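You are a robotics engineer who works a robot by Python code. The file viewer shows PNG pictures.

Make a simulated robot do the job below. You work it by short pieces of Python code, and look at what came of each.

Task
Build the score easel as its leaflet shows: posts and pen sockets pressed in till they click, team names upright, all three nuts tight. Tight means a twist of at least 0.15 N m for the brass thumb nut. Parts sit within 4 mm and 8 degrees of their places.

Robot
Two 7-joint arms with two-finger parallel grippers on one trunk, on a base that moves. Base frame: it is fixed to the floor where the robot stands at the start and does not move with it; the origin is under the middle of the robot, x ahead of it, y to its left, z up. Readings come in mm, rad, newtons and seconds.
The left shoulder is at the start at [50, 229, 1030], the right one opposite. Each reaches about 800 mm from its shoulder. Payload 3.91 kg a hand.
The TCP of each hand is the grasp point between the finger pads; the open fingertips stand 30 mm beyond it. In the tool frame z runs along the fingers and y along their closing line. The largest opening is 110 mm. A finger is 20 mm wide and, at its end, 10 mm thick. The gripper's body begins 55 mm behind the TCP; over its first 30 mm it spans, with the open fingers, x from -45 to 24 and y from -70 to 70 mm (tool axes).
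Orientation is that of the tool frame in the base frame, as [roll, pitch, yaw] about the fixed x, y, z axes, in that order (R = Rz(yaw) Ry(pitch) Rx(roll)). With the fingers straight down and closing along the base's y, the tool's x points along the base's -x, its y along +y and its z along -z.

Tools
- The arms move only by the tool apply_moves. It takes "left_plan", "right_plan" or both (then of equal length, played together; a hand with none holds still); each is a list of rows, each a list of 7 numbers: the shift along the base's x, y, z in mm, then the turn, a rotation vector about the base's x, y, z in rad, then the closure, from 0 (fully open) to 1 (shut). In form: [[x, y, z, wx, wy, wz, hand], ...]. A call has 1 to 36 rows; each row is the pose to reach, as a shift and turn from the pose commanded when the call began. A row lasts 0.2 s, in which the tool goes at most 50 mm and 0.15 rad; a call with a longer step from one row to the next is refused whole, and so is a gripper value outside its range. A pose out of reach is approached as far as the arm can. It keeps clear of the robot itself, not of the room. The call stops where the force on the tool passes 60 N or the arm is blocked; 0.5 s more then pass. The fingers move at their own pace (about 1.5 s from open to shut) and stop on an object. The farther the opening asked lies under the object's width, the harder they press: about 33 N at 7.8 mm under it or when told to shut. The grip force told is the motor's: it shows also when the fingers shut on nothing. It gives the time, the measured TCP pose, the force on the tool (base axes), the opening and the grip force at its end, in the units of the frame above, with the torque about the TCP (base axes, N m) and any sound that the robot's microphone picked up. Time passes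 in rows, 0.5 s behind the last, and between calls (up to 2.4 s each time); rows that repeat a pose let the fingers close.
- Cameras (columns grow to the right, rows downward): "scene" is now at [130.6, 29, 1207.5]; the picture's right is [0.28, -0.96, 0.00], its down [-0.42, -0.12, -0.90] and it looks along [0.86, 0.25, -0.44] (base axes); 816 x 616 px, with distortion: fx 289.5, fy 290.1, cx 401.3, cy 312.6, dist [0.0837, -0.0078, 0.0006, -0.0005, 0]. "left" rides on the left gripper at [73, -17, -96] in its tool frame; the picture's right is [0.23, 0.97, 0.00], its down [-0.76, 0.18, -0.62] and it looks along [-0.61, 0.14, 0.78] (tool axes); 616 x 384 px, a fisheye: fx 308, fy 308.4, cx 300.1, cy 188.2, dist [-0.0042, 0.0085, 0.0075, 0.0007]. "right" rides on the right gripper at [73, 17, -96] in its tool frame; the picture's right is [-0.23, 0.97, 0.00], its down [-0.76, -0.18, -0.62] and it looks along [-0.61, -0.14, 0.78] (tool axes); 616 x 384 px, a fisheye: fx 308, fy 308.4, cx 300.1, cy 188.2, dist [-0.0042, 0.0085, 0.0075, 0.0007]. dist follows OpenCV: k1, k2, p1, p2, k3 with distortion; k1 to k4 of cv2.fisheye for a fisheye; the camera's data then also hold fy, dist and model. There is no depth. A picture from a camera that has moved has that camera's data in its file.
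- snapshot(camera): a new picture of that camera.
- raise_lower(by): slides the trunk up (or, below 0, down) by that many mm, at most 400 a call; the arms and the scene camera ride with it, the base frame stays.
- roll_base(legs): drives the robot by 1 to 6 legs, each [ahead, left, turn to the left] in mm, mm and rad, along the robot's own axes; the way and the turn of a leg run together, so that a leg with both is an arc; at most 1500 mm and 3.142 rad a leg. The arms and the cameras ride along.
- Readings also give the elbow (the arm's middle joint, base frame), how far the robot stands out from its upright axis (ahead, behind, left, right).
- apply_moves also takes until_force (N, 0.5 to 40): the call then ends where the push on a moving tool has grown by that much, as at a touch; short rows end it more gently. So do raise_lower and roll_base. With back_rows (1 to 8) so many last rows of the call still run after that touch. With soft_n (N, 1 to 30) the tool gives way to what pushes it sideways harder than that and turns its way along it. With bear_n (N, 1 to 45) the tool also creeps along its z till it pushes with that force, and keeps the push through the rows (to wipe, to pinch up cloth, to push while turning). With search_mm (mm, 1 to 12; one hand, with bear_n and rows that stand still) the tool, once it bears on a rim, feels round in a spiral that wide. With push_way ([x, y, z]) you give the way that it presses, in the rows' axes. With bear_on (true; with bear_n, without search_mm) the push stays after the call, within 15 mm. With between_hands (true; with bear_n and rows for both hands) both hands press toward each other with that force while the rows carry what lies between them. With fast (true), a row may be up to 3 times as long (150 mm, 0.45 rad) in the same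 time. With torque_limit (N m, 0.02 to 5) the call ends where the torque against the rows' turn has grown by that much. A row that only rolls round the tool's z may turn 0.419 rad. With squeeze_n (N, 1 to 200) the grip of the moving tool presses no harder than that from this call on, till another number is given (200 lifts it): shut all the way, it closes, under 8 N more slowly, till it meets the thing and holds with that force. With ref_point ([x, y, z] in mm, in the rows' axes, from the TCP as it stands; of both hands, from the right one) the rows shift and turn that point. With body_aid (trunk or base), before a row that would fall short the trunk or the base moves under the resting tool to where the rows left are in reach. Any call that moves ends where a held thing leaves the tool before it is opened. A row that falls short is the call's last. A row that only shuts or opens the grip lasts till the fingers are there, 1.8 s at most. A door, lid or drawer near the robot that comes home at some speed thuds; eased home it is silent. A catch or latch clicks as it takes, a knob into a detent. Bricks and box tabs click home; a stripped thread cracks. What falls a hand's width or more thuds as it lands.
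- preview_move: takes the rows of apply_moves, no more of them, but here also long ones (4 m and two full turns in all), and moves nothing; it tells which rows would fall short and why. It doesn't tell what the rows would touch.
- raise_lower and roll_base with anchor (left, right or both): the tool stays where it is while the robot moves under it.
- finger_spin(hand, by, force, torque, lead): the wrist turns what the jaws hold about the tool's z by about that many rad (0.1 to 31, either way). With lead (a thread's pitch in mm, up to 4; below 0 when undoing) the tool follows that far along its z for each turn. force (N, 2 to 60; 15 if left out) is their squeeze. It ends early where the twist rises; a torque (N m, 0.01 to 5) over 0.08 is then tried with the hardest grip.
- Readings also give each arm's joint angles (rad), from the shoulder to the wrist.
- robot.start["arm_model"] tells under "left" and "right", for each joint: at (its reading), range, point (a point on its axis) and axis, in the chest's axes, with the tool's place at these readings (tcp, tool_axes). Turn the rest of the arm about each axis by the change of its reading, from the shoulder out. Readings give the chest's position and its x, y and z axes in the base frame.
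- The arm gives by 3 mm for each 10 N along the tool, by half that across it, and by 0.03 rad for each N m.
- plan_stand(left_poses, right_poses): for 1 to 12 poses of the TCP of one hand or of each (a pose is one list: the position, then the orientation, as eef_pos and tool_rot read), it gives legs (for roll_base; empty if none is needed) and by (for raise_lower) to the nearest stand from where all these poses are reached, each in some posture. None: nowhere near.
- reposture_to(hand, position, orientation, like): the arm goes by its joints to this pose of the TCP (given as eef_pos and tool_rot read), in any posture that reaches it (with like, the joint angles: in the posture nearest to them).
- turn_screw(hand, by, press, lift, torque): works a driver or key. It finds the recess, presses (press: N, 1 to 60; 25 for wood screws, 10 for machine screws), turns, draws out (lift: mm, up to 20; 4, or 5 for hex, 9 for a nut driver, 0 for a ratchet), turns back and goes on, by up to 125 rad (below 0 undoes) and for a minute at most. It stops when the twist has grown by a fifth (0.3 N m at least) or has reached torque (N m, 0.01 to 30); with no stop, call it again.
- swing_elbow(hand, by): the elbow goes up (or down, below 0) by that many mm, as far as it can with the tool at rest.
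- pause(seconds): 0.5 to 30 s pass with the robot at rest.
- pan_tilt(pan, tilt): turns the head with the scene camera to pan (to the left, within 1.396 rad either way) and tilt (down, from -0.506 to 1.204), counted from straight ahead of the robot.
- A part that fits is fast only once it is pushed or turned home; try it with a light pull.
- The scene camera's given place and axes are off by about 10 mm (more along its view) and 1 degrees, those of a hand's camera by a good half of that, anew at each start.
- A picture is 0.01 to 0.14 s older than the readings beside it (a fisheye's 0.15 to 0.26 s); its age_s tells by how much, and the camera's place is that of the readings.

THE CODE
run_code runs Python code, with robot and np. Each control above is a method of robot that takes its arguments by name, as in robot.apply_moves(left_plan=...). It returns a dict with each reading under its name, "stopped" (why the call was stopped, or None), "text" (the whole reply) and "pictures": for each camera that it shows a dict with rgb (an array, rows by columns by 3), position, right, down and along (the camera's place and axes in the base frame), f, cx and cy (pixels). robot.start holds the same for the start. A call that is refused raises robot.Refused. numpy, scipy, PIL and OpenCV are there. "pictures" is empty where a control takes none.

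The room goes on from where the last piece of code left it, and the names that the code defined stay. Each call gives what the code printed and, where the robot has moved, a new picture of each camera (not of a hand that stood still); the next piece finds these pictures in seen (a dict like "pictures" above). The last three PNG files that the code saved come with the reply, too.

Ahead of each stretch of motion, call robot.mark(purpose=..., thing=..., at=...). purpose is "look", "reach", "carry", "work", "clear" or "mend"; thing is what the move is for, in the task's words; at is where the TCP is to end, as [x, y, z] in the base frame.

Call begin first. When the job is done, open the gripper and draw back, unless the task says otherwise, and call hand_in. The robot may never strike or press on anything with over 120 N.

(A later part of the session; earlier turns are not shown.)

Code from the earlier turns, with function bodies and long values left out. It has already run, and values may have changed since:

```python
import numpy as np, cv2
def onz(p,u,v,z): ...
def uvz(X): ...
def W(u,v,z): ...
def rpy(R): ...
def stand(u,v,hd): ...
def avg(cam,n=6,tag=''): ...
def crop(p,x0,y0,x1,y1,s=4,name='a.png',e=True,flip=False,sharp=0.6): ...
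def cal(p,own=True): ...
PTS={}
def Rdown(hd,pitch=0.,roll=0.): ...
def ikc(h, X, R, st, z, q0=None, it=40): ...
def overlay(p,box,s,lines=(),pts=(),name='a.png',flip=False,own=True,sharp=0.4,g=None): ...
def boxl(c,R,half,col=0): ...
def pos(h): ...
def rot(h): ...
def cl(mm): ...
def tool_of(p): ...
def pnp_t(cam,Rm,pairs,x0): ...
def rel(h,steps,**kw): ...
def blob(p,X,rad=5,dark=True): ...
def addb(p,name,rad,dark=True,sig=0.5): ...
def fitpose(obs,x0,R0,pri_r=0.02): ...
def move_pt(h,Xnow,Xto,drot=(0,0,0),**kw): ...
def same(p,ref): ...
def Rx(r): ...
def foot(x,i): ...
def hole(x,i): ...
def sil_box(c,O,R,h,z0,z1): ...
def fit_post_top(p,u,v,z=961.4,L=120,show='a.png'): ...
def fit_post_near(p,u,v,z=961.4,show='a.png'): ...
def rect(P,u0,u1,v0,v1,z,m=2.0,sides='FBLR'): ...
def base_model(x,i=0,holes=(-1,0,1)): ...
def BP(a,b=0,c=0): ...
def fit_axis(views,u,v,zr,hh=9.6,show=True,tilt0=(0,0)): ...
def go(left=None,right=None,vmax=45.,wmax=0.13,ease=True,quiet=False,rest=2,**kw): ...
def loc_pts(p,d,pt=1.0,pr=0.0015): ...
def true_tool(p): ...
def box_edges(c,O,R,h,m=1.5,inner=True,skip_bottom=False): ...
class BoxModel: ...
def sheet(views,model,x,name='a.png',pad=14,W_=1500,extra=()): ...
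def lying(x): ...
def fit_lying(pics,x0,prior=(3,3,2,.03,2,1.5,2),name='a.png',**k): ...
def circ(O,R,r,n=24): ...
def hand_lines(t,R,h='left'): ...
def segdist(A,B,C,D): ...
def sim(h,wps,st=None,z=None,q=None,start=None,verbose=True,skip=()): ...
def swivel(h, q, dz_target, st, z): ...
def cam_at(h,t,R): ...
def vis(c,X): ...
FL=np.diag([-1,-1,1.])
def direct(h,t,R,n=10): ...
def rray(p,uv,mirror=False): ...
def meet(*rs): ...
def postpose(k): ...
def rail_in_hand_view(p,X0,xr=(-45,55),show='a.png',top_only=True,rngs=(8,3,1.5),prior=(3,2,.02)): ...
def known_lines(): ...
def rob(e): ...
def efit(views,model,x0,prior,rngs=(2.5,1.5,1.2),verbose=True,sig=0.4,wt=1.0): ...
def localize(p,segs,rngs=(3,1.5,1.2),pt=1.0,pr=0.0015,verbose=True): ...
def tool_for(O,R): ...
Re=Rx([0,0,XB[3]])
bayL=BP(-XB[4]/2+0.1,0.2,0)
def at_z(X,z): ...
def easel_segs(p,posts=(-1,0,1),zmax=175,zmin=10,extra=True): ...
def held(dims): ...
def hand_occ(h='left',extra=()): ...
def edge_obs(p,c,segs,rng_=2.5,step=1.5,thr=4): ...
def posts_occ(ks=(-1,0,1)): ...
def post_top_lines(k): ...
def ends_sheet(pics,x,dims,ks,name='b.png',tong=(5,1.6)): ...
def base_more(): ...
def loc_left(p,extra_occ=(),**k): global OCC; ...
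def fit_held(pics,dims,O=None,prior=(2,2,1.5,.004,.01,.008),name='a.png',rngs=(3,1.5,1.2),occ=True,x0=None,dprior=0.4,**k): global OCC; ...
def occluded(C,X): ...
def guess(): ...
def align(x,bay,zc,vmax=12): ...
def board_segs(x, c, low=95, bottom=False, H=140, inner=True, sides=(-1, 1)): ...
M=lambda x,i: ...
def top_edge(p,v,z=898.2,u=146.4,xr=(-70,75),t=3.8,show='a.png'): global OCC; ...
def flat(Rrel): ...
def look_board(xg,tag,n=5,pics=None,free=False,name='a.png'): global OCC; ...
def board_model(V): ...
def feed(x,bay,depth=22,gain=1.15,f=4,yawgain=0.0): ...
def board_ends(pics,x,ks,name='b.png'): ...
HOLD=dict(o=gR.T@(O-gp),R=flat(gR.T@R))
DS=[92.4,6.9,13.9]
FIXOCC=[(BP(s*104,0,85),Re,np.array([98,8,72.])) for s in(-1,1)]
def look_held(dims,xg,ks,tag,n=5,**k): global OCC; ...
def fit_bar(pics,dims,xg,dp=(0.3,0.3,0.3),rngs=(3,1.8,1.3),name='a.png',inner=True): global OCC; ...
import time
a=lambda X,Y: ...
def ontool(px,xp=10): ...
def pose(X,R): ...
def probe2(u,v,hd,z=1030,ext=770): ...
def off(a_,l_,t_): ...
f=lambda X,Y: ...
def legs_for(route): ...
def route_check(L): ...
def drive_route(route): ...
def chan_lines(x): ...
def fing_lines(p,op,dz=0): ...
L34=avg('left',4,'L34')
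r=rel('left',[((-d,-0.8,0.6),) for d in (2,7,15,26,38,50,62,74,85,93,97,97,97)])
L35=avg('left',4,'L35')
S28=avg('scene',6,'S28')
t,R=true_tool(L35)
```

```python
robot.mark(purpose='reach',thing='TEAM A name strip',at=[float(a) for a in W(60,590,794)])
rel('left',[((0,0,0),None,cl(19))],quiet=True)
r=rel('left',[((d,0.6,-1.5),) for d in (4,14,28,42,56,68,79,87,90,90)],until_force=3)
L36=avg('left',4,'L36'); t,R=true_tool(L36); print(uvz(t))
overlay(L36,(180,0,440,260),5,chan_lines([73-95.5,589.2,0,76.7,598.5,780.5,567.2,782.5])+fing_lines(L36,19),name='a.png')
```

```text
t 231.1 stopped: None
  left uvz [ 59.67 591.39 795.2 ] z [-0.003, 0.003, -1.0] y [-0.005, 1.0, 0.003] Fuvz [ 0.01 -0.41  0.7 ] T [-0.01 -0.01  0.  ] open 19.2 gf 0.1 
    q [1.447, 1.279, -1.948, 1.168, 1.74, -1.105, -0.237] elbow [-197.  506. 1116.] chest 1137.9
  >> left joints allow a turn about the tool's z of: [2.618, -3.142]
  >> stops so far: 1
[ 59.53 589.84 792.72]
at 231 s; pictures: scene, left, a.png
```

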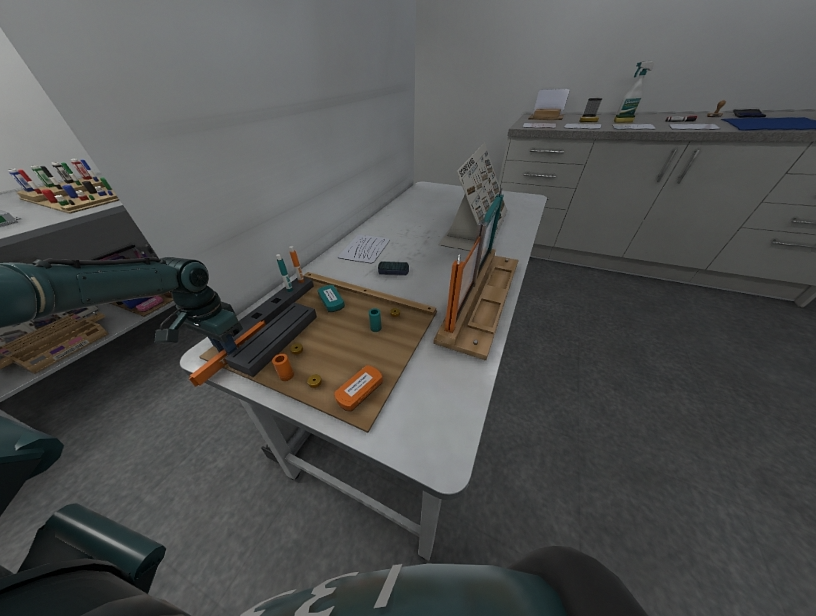

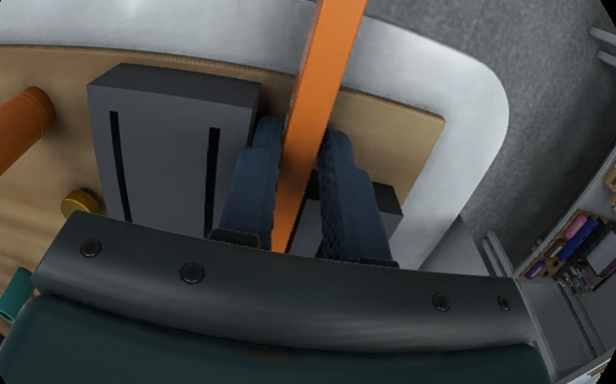

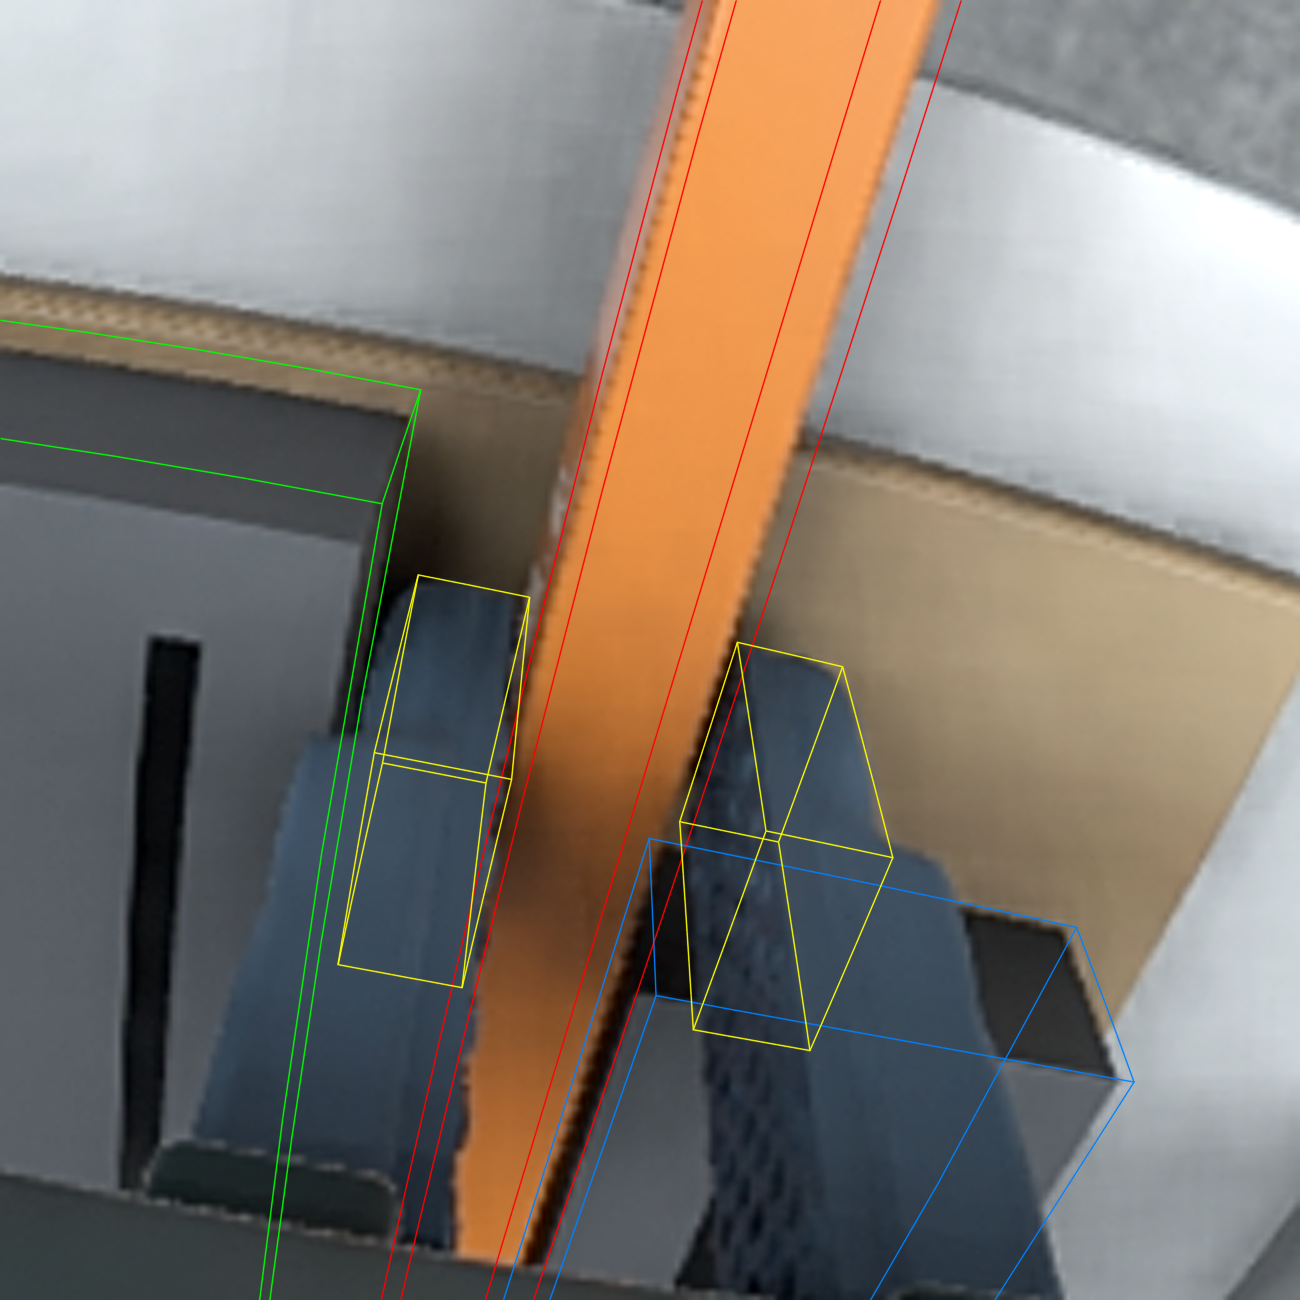

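```python
r=rel('left',[((0,-1.0,0),None,1.0)]*2,squeeze_n=200)
HOLD['o']=rot('left').T@(W(70,588.3,769.6)-W(59.5,588.3,794.3)); HOLD['R']=rot('left').T@Rx([0,0,0]); print(HOLD)
robot.mark(purpose='carry',thing='TEAM A name strip',at=[float(a) for a in W(60,560,1058)])
r=go(left=[(at_z(pos('left'),840),),(W(50,540,1058),)],vmax=40)
L37=avg('left',4,'L37')
tests={'bayL':(W(420,143,1000),Rdown(0)),'barG':(W(406,434,786),Rdown(90)),'barP':(W(534,143.5,1010),Rdown(0)),'sL':(W(326,142.7,1012),Rdown(30)),'sM':(W(534,143.6,1012),Rdown(20)),'sR':(W(742,144.4,1012),Rdown(10)),'sR+':(W(742,144.4,1040),Rdown(10)),'nC':(W(77,362,787),Rdown(90)),'nB':(W(134,461,787),Rdown(90))}
q0=np.array([2.0,0.3,-1.8,1.6,1.9,-1.4,0.3])
for s in [(360,-191,64),(385,-191,64),(400,-191,66),(385,-191,58),(410,-191,72)]:
    for z in (1136,):
        print(s,z,{k:(lambda r_:None if r_ is None else (round(float(r_[0]),2),r_[1]))(ikc('left',X,R,stand(*s),z,q0=q0)) for k,(X,R) in tests.items()})
```

```text
t 231.6 stopped: None
  left uvz [ 57.67 590.34 794.6 ] z [-0.001, 0.003, -1.0] y [-0.003, 1.0, 0.003] Fuvz [ 0.16 -0.58  0.  ] T [-0.02  0.   -0.01] open 12.9 gf 32.5 
    q [1.449, 1.283, -1.948, 1.175, 1.738, -1.105, -0.234] elbow [-197.  509. 1117.] chest 1137.9
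  >> left joints allow a turn about the tool's z of: [2.793, -3.142]
  >> stops so far: 1
{'o': array([-10.54,  -0.1 ,  24.68]), 'R': array([[-1., -0.,  0.],
       [-0.,  1.,  0.],
       [-0.,  0., -1.]])}
t 234.0 stopped: None
  left uvz [  50.12  538.94 1057.5 ] z [-0.003, 0.003, -1.0] y [-0.003, 1.0, 0.003] Fuvz [-0.2   0.36 -0.4 ] T [ 0.01 -0.02 -0.01] open 12.7 gf 32.8 
    q [1.974, 1.407, -1.691, 1.484, 1.611, -1.857, -0.014] elbow [-239.  514. 1164.] chest 1137.8
  >> left joints allow a turn about the tool's z of: [2.967, -2.967]
  >> stops so far: 1
(360, -191, 64) 1136 {'bayL': (0.32, 4), 'barG': (0.75, 6), 'barP': (0.63, 2), 'sL': (0.08, 4), 'sM': (0.63, 2), 'sR': (-0.14, 2), 'sR+': (-0.17, 2), 'nC': (0.87, 6), 'nB': (0.79, 6)}
(385, -191, 64) 1136 {'bayL': (0.24, 4), 'barG': (0.75, 6), 'barP': (0.62, 4), 'sL': (0.03, 4), 'sM': (0.62, 4), 'sR': (0.02, 2), 'sR+': (0.01, 2), 'nC': (0.89, 6), 'nB': (0.8, 6)}
(400, -191, 66) 1136 {'bayL': (0.23, 4), 'barG': (0.76, 6), 'barP': (0.59, 4), 'sL': (0.03, 4), 'sM': (0.6, 4), 'sR': (0.04, 2), 'sR+': (0.03, 2), 'nC': (0.87, 6), 'nB': (0.79, 6)}
(385, -191, 58) 1136 {'bayL': (0.16, 4), 'barG': (0.76, 6), 'barP': (0.52, 4), 'sL': (-0.05, 4), 'sM': (0.52, 4), 'sR': (0.19, 2), 'sR+': (0.18, 2), 'nC': (0.86, 4), 'nB': (0.83, 6)}
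(410, -191, 72) 1136 {'bayL': (0.29, 4), 'barG': (0.73, 6), 'barP': (0.62, 2), 'sL': (0.1, 4), 'sM': (0.63, 2), 'sR': (-0.08, 2), 'sR+': (-0.1, 2), 'nC': (0.83, 6), 'nB': (0.77, 6)}
at 234 s; pictures: scene, left
```

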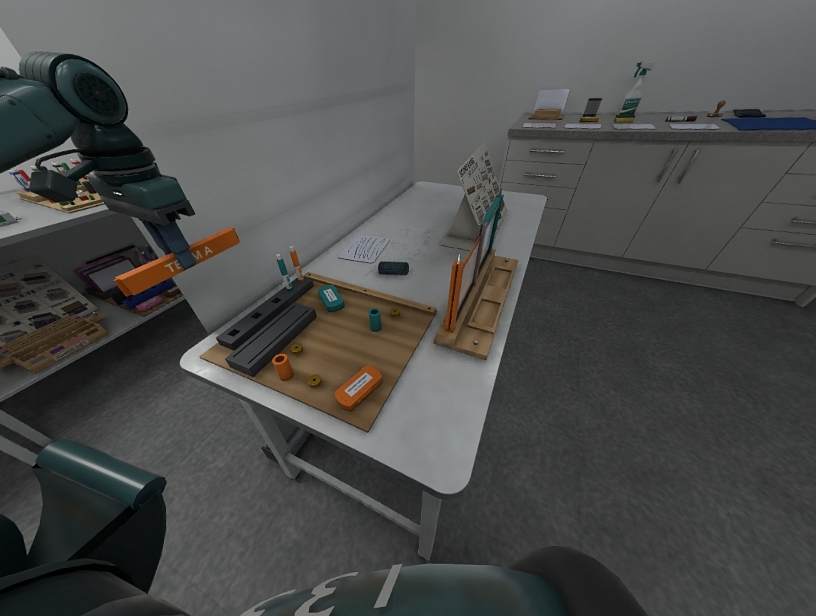

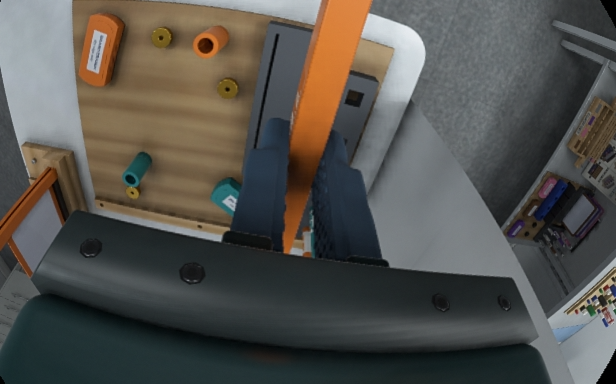

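```python
tests={'bayL':(W(420,143,1000),Rdown(0)),'barG':(W(406,434,786),Rdown(90)),'barP':(W(534,143.5,1010),Rdown(0)),'sL':(W(326,142.7,1012),Rdown(50)),'sM':(W(534,143.6,1012),Rdown(20)),'sR':(W(742,144.4,1020),Rdown(10)),
'nA':(W(352,306,787),Rdown(90)),'nC':(W(77,362,787),Rdown(90)),'nB':(W(134,461,787),Rdown(90))}
t0=time.time(); res=[]
for u in (380,420,460):
  for v in (-191,-230,-270):
    for hd in (52,60,68):
        m={k:(lambda r_:-9 if r_ is None else round(float(r_[0]),2))(ikc('left',X,R,stand(u,v,hd),1137,q0=q0,it=12)) for k,(X,R) in tests.items()}
        res.append((min(m.values()),(u,v,hd),m))
res.sort(key=lambda a:-a[0])
for a_ in res[:12]: print(a_)
print(time.time()-t0)
```

```text
(0.17, (420, -270, 60), {'bayL': 0.32, 'barG': 0.61, 'barP': 0.62, 'sL': 0.17, 'sM': 0.61, 'sR': 0.29, 'nA': 0.78, 'nC': 0.87, 'nB': 0.37})
(0.12, (380, -270, 52), {'bayL': 0.28, 'barG': 0.77, 'barP': 0.61, 'sL': 0.12, 'sM': 0.6, 'sR': 0.35, 'nA': 0.79, 'nC': 0.97, 'nB': 0.72})
(0.11, (460, -230, 68), {'bayL': 0.23, 'barG': 0.75, 'barP': 0.52, 'sL': 0.11, 'sM': 0.52, 'sR': 0.24, 'nA': 0.77, 'nC': 0.84, 'nB': 0.54})
(0.1, (380, -230, 60), {'bayL': 0.29, 'barG': 0.76, 'barP': 0.64, 'sL': 0.1, 'sM': 0.64, 'sR': 0.11, 'nA': 0.77, 'nC': 0.89, 'nB': 0.8})
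(0.08, (380, -270, 60), {'bayL': 0.41, 'barG': 0.42, 'barP': 0.62, 'sL': 0.22, 'sM': 0.61, 'sR': 0.08, 'nA': 0.78, 'nC': 0.85, 'nB': 0.49})
(0.07, (420, -230, 68), {'bayL': 0.32, 'barG': 0.7, 'barP': 0.65, 'sL': 0.15, 'sM': 0.64, 'sR': 0.07, 'nA': 0.76, 'nC': 0.84, 'nB': 0.64})
(0.07, (420, -270, 52), {'bayL': 0.2, 'barG': 0.77, 'barP': 0.49, 'sL': 0.07, 'sM': 0.49, 'sR': 0.5, 'nA': 0.81, 'nC': 0.96, 'nB': 0.63})
(0.05, (460, -270, 52), {'bayL': 0.13, 'barG': 0.78, 'barP': 0.38, 'sL': 0.05, 'sM': 0.38, 'sR': 0.58, 'nA': 0.79, 'nC': 0.95, 'nB': 0.48})
(0.04, (420, -230, 60), {'bayL': 0.2, 'barG': 0.77, 'barP': 0.52, 'sL': 0.04, 'sM': 0.52, 'sR': 0.29, 'nA': 0.77, 'nC': 0.92, 'nB': 0.8})
(0.03, (420, -191, 68), {'bayL': 0.21, 'barG': 0.76, 'barP': 0.56, 'sL': 0.03, 'sM': 0.56, 'sR': 0.07, 'nA': 0.74, 'nC': 0.86, 'nB': 0.8})
(0.0, (460, -230, 60), {'bayL': 0.11, 'barG': 0.77, 'barP': 0.4, 'sL': 0.0, 'sM': 0.4, 'sR': 0.42, 'nA': 0.74, 'nC': 0.94, 'nB': 0.77})
(-0.01, (380, -230, 52), {'bayL': 0.18, 'barG': 0.78, 'barP': 0.52, 'sL': -0.01, 'sM': 0.52, 'sR': 0.35, 'nA': 0.7, 'nC': 0.88, 'nB': 0.85})
5.663040399551392
at 234 s; pictures: none, as the robot has not moved
```

```python
res=[]
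for u in (380,400,420):
  for v in (-260,-280,-300):
    for hd in (50,54,58,62):
      for z in (1137,1090):
        m={k:(lambda r_:-9 if r_ is None else round(float(r_[0]),2))(ikc('left',X,R,stand(u,v,hd),z,q0=q0,it=12)) for k,(X,R) in tests.items() if k in('barG','sL','sR','nB')}
        mm=min(m['sL'],m['sR'],m['nB']-0.3,m['barG']-0.3)
        res.append((round(mm,2),(u,v,hd,z),m))
res.sort(key=lambda a:-a[0])
for a_ in res[:8]: print(a_)
for a_ in [r_ for r_ in res if r_[1][3]==1137][:6]: print(a_)
```

```text
(0.23, (380, -280, 54, 1090), {'barG': 0.69, 'sL': 0.23, 'sR': 0.25, 'nB': 0.7})
(0.22, (380, -300, 50, 1090), {'barG': 0.68, 'sL': 0.22, 'sR': 0.37, 'nB': 0.55})
(0.22, (400, -280, 58, 1090), {'barG': 0.65, 'sL': 0.26, 'sR': 0.22, 'nB': 0.54})
(0.21, (400, -280, 54, 1090), {'barG': 0.69, 'sL': 0.21, 'sR': 0.35, 'nB': 0.66})
(0.21, (420, -260, 62, 1090), {'barG': 0.7, 'sL': 0.22, 'sR': 0.21, 'nB': 0.62})
(0.19, (400, -260, 58, 1090), {'barG': 0.7, 'sL': 0.19, 'sR': 0.23, 'nB': 0.71})
(0.19, (420, -280, 54, 1090), {'barG': 0.7, 'sL': 0.19, 'sR': 0.42, 'nB': 0.61})
(0.18, (380, -280, 50, 1090), {'barG': 0.7, 'sL': 0.18, 'sR': 0.38, 'nB': 0.72})
(0.18, (380, -280, 54, 1137), {'barG': 0.61, 'sL': 0.18, 'sR': 0.28, 'nB': 0.56})
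(0.16, (380, -260, 58, 1137), {'barG': 0.66, 'sL': 0.16, 'sR': 0.16, 'nB': 0.69})
(0.16, (420, -260, 62, 1137), {'barG': 0.64, 'sL': 0.17, 'sR': 0.23, 'nB': 0.46})
(0.15, (400, -280, 54, 1137), {'barG': 0.68, 'sL': 0.15, 'sR': 0.37, 'nB': 0.51})
(0.14, (400, -260, 58, 1137), {'barG': 0.73, 'sL': 0.14, 'sR': 0.26, 'nB': 0.65})
(0.14, (400, -260, 62, 1137), {'barG': 0.56, 'sL': 0.19, 'sR': 0.14, 'nB': 0.52})
at 234 s; pictures: none, as the robot has not moved
```

```python
sC=(380,-280,54)
route=[(-205,-235,24),(60,-340,40),sC]; route_check(legs_for(route))
robot.mark(purpose='carry',thing='TEAM A name strip',at=[float(a) for a in W(420,143,1016)])
r=drive_route(route)
L38=avg('left',5,'L38'); S29=avg('scene',8,'S29')
```

```text
[-284.  -72.] 9 leg 367 L [ 26. 517.] R [ 120. -336.]
[-268. -114.] 13 leg 370 L [  4. 493.] R [ 152. -352.]
[-250. -156.] 17 leg 376 L [-17. 467.] R [ 185. -366.]
[-229. -196.] 20 leg 384 L [-37. 441.] R [ 219. -378.]
[-205. -235.] 24 leg 395 L [-54. 413.] R [ 253. -388.]
[-155. -262.] 27 leg 386 L [-40. 393.] R [ 311. -389.]
[-103. -286.] 30 leg 381 L [-25. 375.] R [ 370. -387.]
[ -49. -307.] 34 leg 382 L [ -9. 357.] R [ 428. -382.]
[   5. -325.] 37 leg 389 L [  9. 340.] R [ 485. -373.]
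[  60. -340.] 40 leg 400 L [ 27. 324.] R [ 542. -361.]
[ 125. -334.] 43 leg 400 L [ 59. 328.] R [ 608. -332.]
[ 190. -325.] 46 leg 407 L [ 92. 333.] R [ 672. -299.]
[ 254. -313.] 48 leg 422 L [124. 339.] R [ 734. -264.]
[ 317. -298.] 51 leg 442 L [155. 347.] R [ 795. -225.]
[ 380. -280.] 54 leg 468 L [187. 357.] R [ 853. -184.]
t 241.0 stopped: None
  left uvz [ 196.88  364.06 1055.9 ] z [-0.004, -0.002, -1.0] y [-0.745, 0.667, 0.002] Fuvz [ 0.24 -0.14 -0.2 ] T [ 0.01 -0.01 -0.04] open 12.7 gf 32.9 
    q [1.972, 1.408, -1.691, 1.485, 1.611, -1.855, -0.014] elbow [  24.  133. 1162.] chest 1136.6
  right uvz [ 860.93 -180.42 1037.  ] z [-0.42, 0.871, -0.255] y [0.905, 0.422, -0.05] Fuvz [-0.92 -0.04  0.4 ] T [-0.    0.01 -0.02] open 110.0 gf 0.1 
    q [2.094, 1.918, -2.133, 2.054, -0.522, 0.935, -1.293] elbow [ 790. -605. 1084.] chest 1136.6
  >> stops so far: 1
base (803.0, -515.7, 0.672) uv [ 382.5  -276.11] hd 53.502763832791324 chest [802.2, -514.4, 1136.6] out [450.0, 295.0, 587.0, 585.0]
at 241 s; pictures: scene, right, left
```

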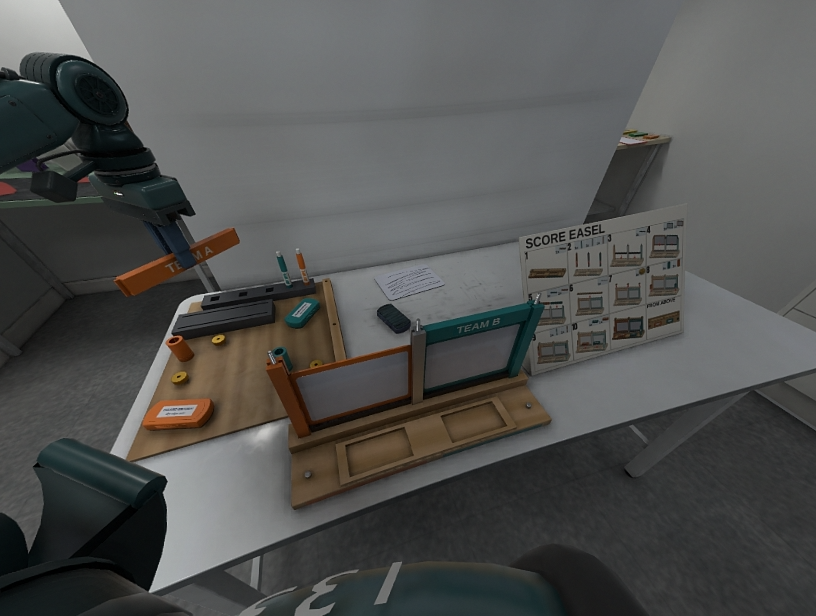

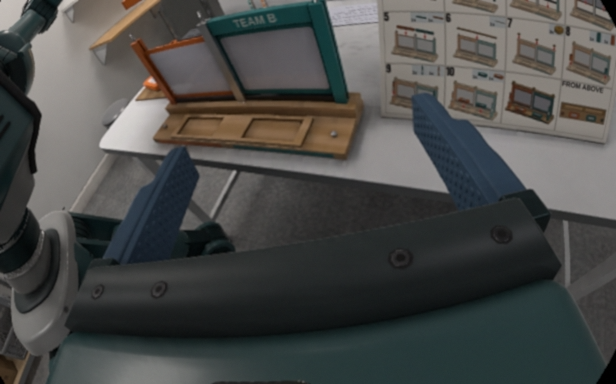

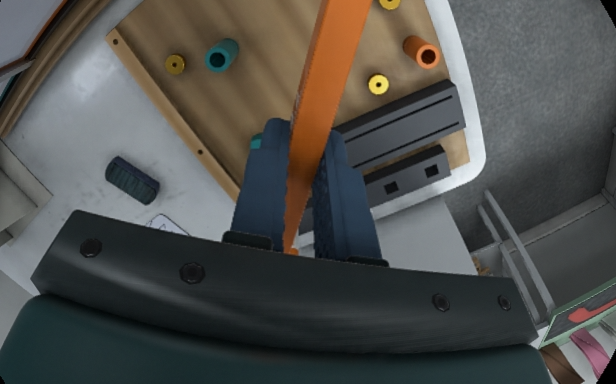

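```python
OCC=hand_occ()+hand_occ('right')[:3]; localize(S29,easel_segs(S29)); OCC=[]
Robs=Rdown(114,75,12)@FL
tp,tR=tool_for(at_z(bayL,1015),Re); print(uvz(tp))
sim('left',[(at_z(tp,1056),tR),(tp,)]); sim('right',[(W(800,-20,1038),Robs)])
robot.mark(purpose='carry',thing='TEAM A name strip',at=[float(a) for a in tp])
r=go(left=[(at_z(tp,1052),tR),(tp,)],right=[(W(800,-20,1038),Robs)])
xg=guess(); print(xg)
x,P3=look_held(DS,xg,(-1,0),'m')
x=fit_bar(P3,[93.2,6.9,13.4],np.r_[xg[:2],x[2],xg[3:]])
print(uvz(bayL))
```

```text
loc S29 602 med 0.10 [-0.55  0.28 -0.54] [-0.03  0.01  0.04]
[ 419.54  143.28 1039.7 ]
  at [ 420.  143. 1056.] q [ 1.96  1.01 -1.62  2.14  1.89 -1.69  0.21] elbow [ 125.  186. 1204.] err 0.000
  at [ 420.  143. 1040.] q [ 1.93  1.02 -1.64  2.16  1.85 -1.66  0.22] elbow [ 124.  187. 1198.] err 0.000
  margin (np.float64(0.15), 6) maxerr 0.000 {}
  at [ 800.  -20. 1038.] q [ 2.02  1.24 -2.27  1.94  0.03  0.6  -1.68] elbow [ 893. -455. 1175.] err 0.000
  margin (np.float64(0.23), 3) maxerr 0.000 {}
t 243.4 stopped: None
  left uvz [ 416.65  140.83 1040.3 ] z [-0.0, 0.003, -1.0] y [-0.009, 1.0, 0.003] Fuvz [-0.07 -0.12 -0.6 ] T [-0.01  0.01  0.02] open 12.7 gf 32.3 
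    q [1.934, 1.03, -1.641, 2.173, 1.859, -1.663, 0.227] elbow [ 124.  186. 1198.] chest 1136.5
  right uvz [ 801.35  -19.87 1038.6 ] z [-0.57, 0.782, -0.251] y [0.815, 0.576, -0.058] Fuvz [-0.48 -0.54 -0.6 ] T [-0.01 -0.01 -0.04] open 110.0 gf 0.1 
    q [1.885, 1.271, -2.1, 1.944, -0.091, 0.6, -1.576] elbow [ 893. -462. 1162.] chest 1136.5
  >> left joints allow a turn about the tool's z of: [3.142, -2.793]
  >> right joints allow a turn about the tool's z of: [4.887, -1.571]
  >> stops so far: 1
[ 427.19  140.9  1015.62    0.     -0.      0.01]
dd [[-0.4, 0.25, -0.47, -0.03, 0.02, 0.06], [-0.06, 2.89, -1.15, -0.14, -0.02, -0.02], [0.5, -1.62, -0.9, 0.08, 0.05, -0.02]]
guess [427.1898, 140.8995, 1015.6187, 0.0002, -0.0018, 0.0057]
efit n [171, 73, 142] med|e| 0.11 x [427.1416, 140.628, 1016.3635, 0.002, -0.0033, 0.0078, -0.2188, -0.2176, -0.1424] sd [0.284, 0.089, 0.123, 0.004, 0.002, 0.001, 0.056, 0.098, 0.022]
efit n [259, 113, 77] med|e| 0.11 x [428.2593, 140.6757, 1016.2871, 0.0017, -0.0068, 0.005, 93.4412, 6.7644, 13.4043, 0.0935, -0.0281, -0.0477] sd [0.284, 0.177, 0.175, 0.004, 0.002, 0.001, 0.21, 0.109, 0.117, 0.085, 0.094, 0.109]
[430.04 143.32 789.4 ]
at 243 s; pictures: scene, right, left, a.png
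```

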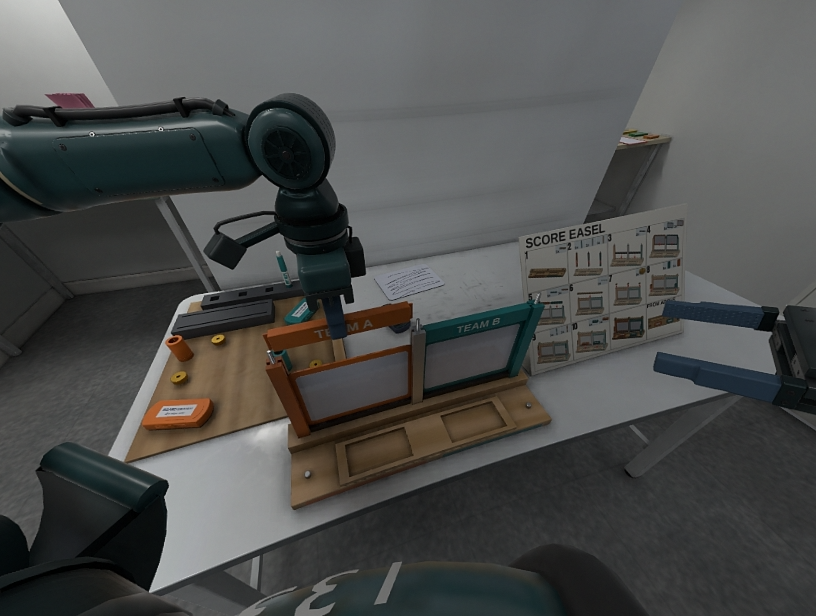

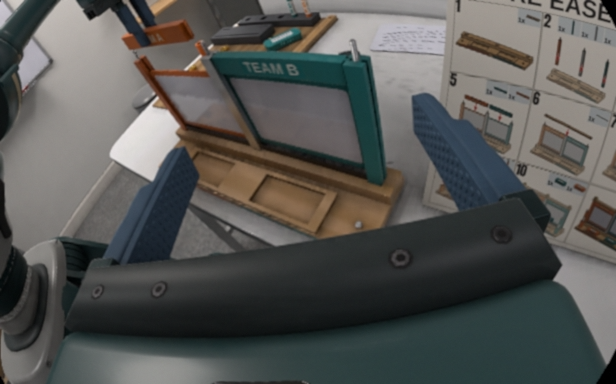

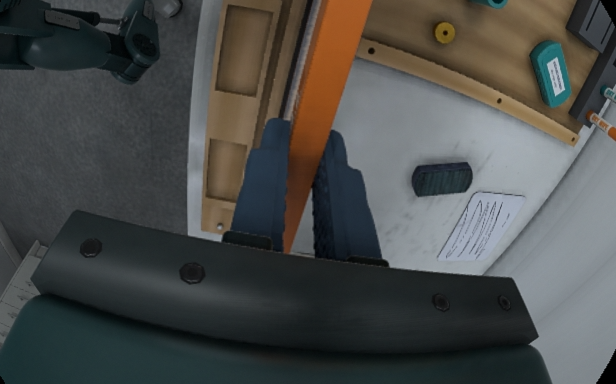

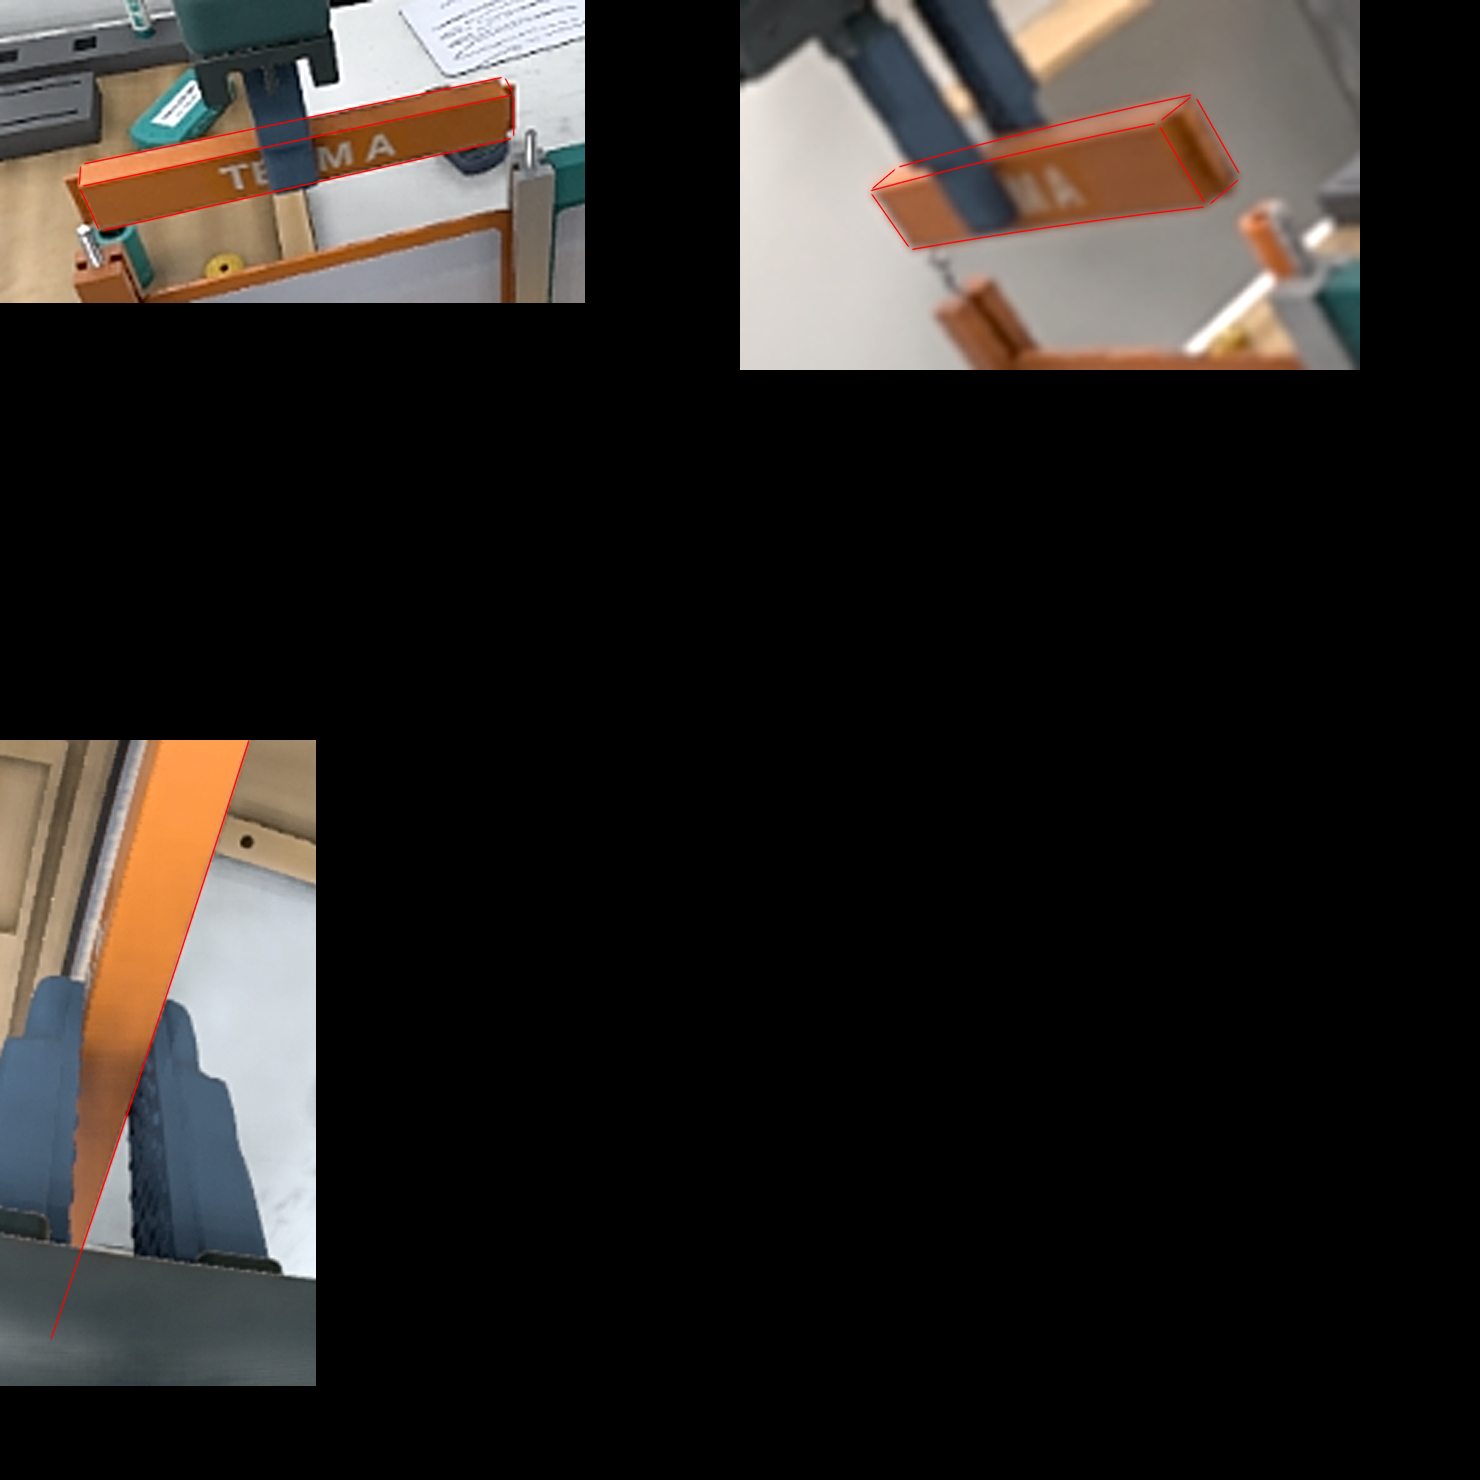

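```python
x[0]=427.9; x[4]=-0.004; x[5]=0.006
r=align(x,bayL,991.5)
xg=guess(); print(xg)
x,P3=look_held(DS,xg,(-1,0),'n'); x1=x.copy()
x=fit_bar(P3,[93.2,6.9,13.4],np.r_[xg[:2],x[2],xg[3:]],name=None)
ends_sheet(P3[:2],x,x[6:9],(-1,0),name='a.png')
print(uvz(bayL))
```

```text
t 244.4 stopped: None
  left uvz [ 421.06  146.37 1015.4 ] z [-0.0, 0.003, -1.0] y [-0.011, 1.0, 0.003] Fuvz [ 0.23  0.68 -0.7 ] T [-0.03  0.    0.01] open 12.7 gf 33.0 
    q [1.876, 1.028, -1.669, 2.176, 1.789, -1.616, 0.223] elbow [ 124.  188. 1190.] chest 1136.5
  >> left joints allow a turn about the tool's z of: [3.142, -2.793]
  >> stops so far: 1
[432.32 146.23 991.39   0.    -0.     0.01]
dd [[-0.35, 0.24, -0.48, -0.03, 0.02, 0.06], [0.25, 3.13, -1.19, -0.14, -0.01, 0.02], [0.36, -0.33, -1.03, 0.02, 0.03, -0.02]]
guess [432.319, 146.2304, 991.3871, 0.0017, -0.004, 0.008]
efit n [166, 66, 146] med|e| 0.11 x [430.5691, 144.7878, 991.2721, 0.0023, -0.0046, 0.0084, -0.2356, -0.2153, -0.1947] sd [0.232, 0.092, 0.139, 0.004, 0.002, 0.001, 0.058, 0.112, 0.022]
efit n [246, 106, 76] med|e| 0.10 x [431.9569, 144.8427, 991.2115, 0.0019, -0.0076, 0.0052, 93.5888, 6.7991, 13.3488, 0.073, -0.0048, -0.0303] sd [0.243, 0.182, 0.199, 0.004, 0.002, 0.001, 0.194, 0.11, 0.124, 0.086, 0.095, 0.11]
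[430.04 143.32 789.4 ]
at 244 s; pictures: scene, left, a.png
```

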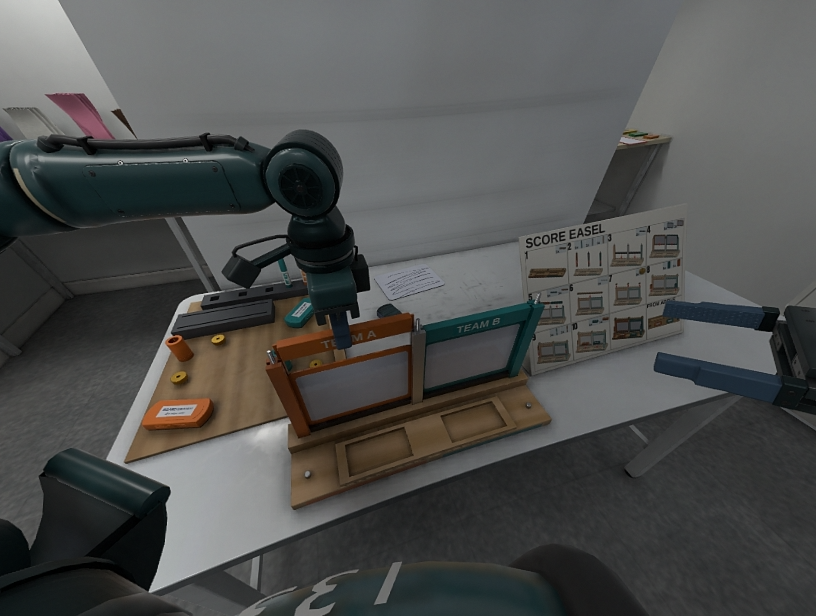

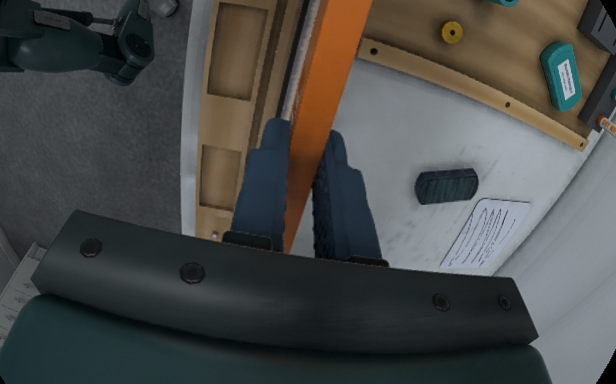

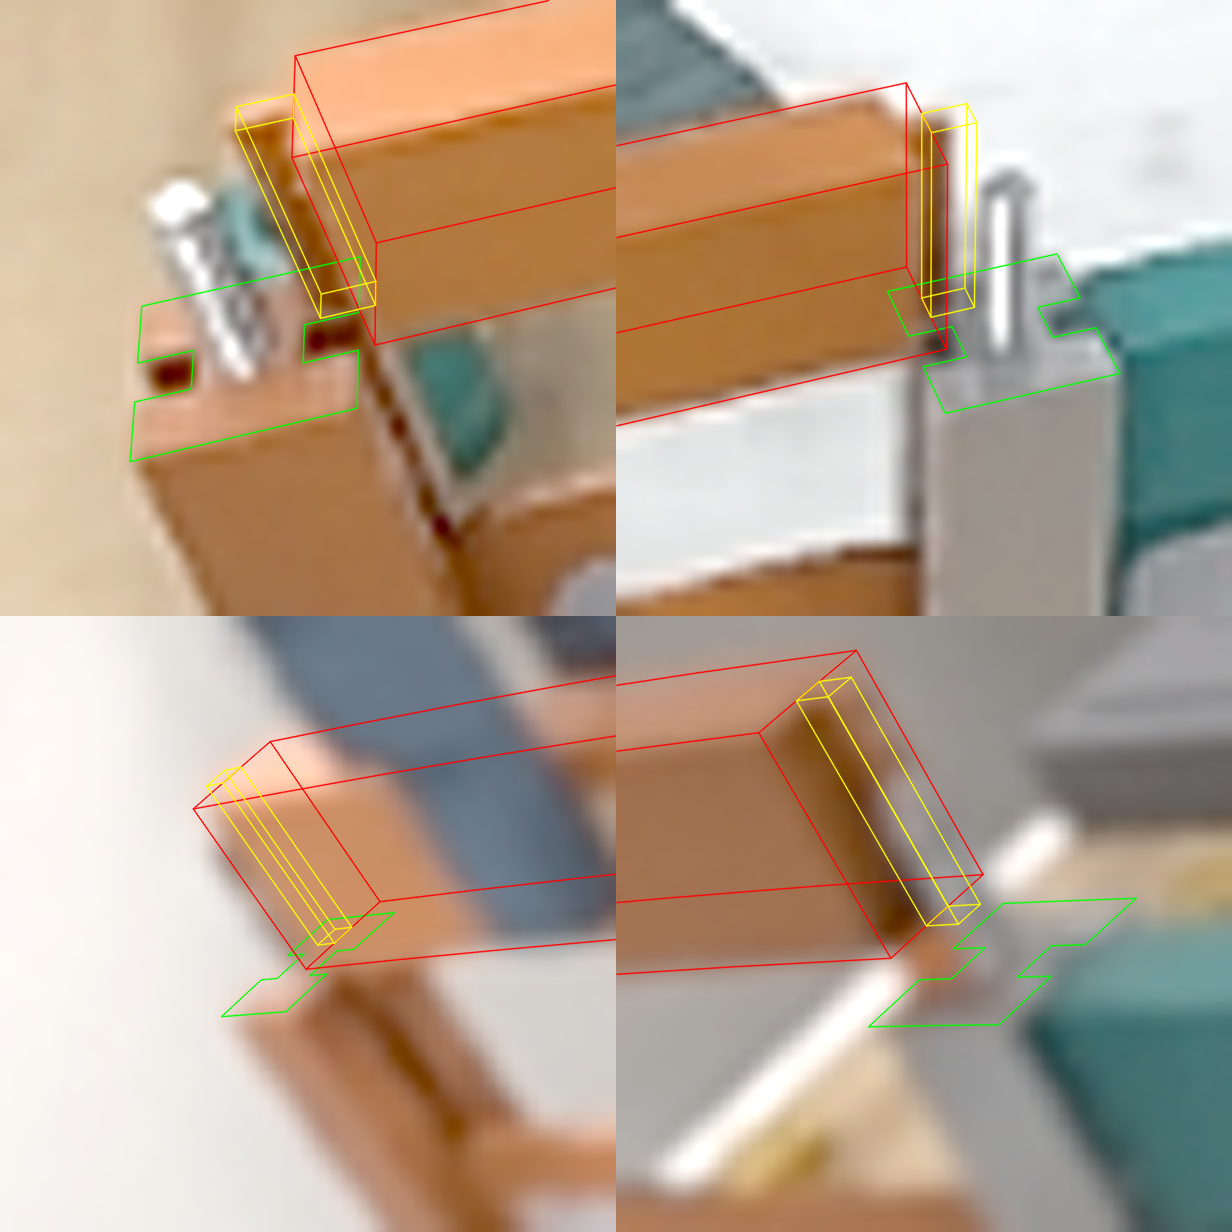

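```python
x[0]=430.7
d=(uvz(bayL)[:2]-x[:2]); print(d)
robot.mark(purpose='carry',thing='TEAM A name strip',at=[float(a) for a in W(419.5,143.3,983)])
r=rel('left',[((d[0],d[1],0),)]*2+[((d[0],d[1],-z),) for z in (1.5,3,5,7,10,14,18,22,26,29,31,32.5,34,35.5,37)],until_force=3.5)
print(guess())
```

```text
[-0.66 -1.53]
t 247.9 stopped: stopped in row 15 (left hand): the force on the tool changed by as much as was asked; the commanded pose now lies on the row's line, as far along as the tool got
  left uvz [420.05 144.75 984.6 ] z [-0.004, 0.006, -1.0] y [-0.005, 1.0, 0.006] Fuvz [0.01 1.14 0.6 ] T [ 0.   -0.08 -0.01] open 12.7 gf 33.4 
    q [1.808, 1.03, -1.7, 2.199, 1.709, -1.564, 0.234] elbow [ 125.  191. 1176.] chest 1136.5
  >> left joints allow a turn about the tool's z of: [3.142, -2.793]
  >> stops so far: 1
  >> stopped in row 15 (left hand): the force on the tool changed by as much as was asked; the commanded pose now lies on the row's line, as far along as the tool got
[431.21 144.62 960.54   0.     0.     0.  ]
at 248 s; pictures: scene, left
```

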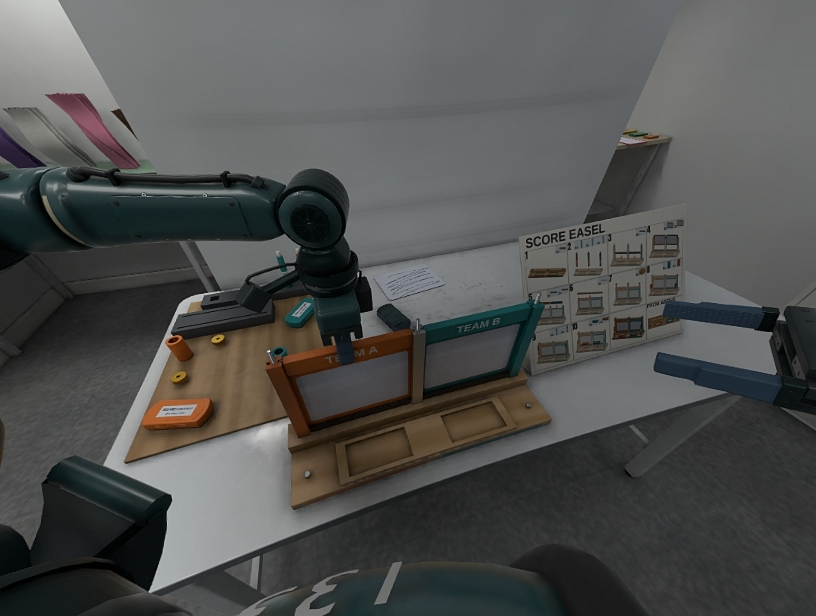

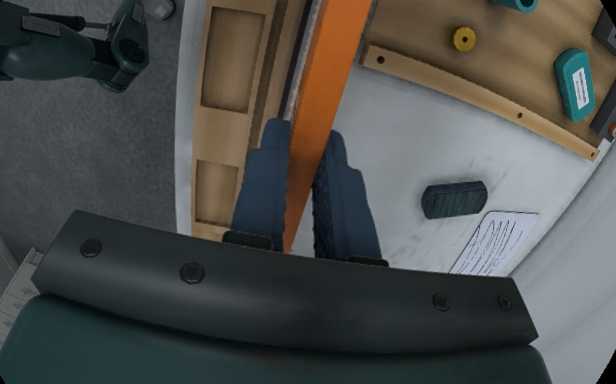

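```python
L39=avg('left',8,'L39'); S30=avg('scene',8,'S30')
OCC=hand_occ()+hand_occ('right')[:3]; localize(S30,easel_segs(S30)); OCC=[]
loc_left(L39,[(W(430,143.3,960),Re,np.array([99,8.5,15]))]+FIXOCC)
overlay(S30,(255,300,445,400),7,boxl(W(430.04,143.32,959.2),Re,[93,6.9,13.6])+post_top_lines(-1)+post_top_lines(0),name='a.png')
crop(L39,350,20,616,180,5,'b.png')
for n in('barN','barM','barF'):
    uv=blob(L39,PTS[n],4); print(n,uvz(PTS[n]),uv,uvz(onz(cal(L39),*uv,PTS[n][2])))
```

```text
loc S30 599 med 0.11 [-0.35  0.2  -0.5 ] [-0.03  0.01  0.06]
loc L39 308 med 0.16 [ 0.09 -0.5  -1.35] [ 0.03 -0.    0.  ]
barN [407.49 227.03 765.73] [380.33  59.38] [406.71 226.29 765.73]
barM [406.24 434.52 766.35] [519.4 115. ] [406.01 434.13 766.35]
barF [405.69 641.74 766.87] [592.15 154.14] [405.4  642.49 766.87]
at 248 s; pictures: a.png, b.png
```

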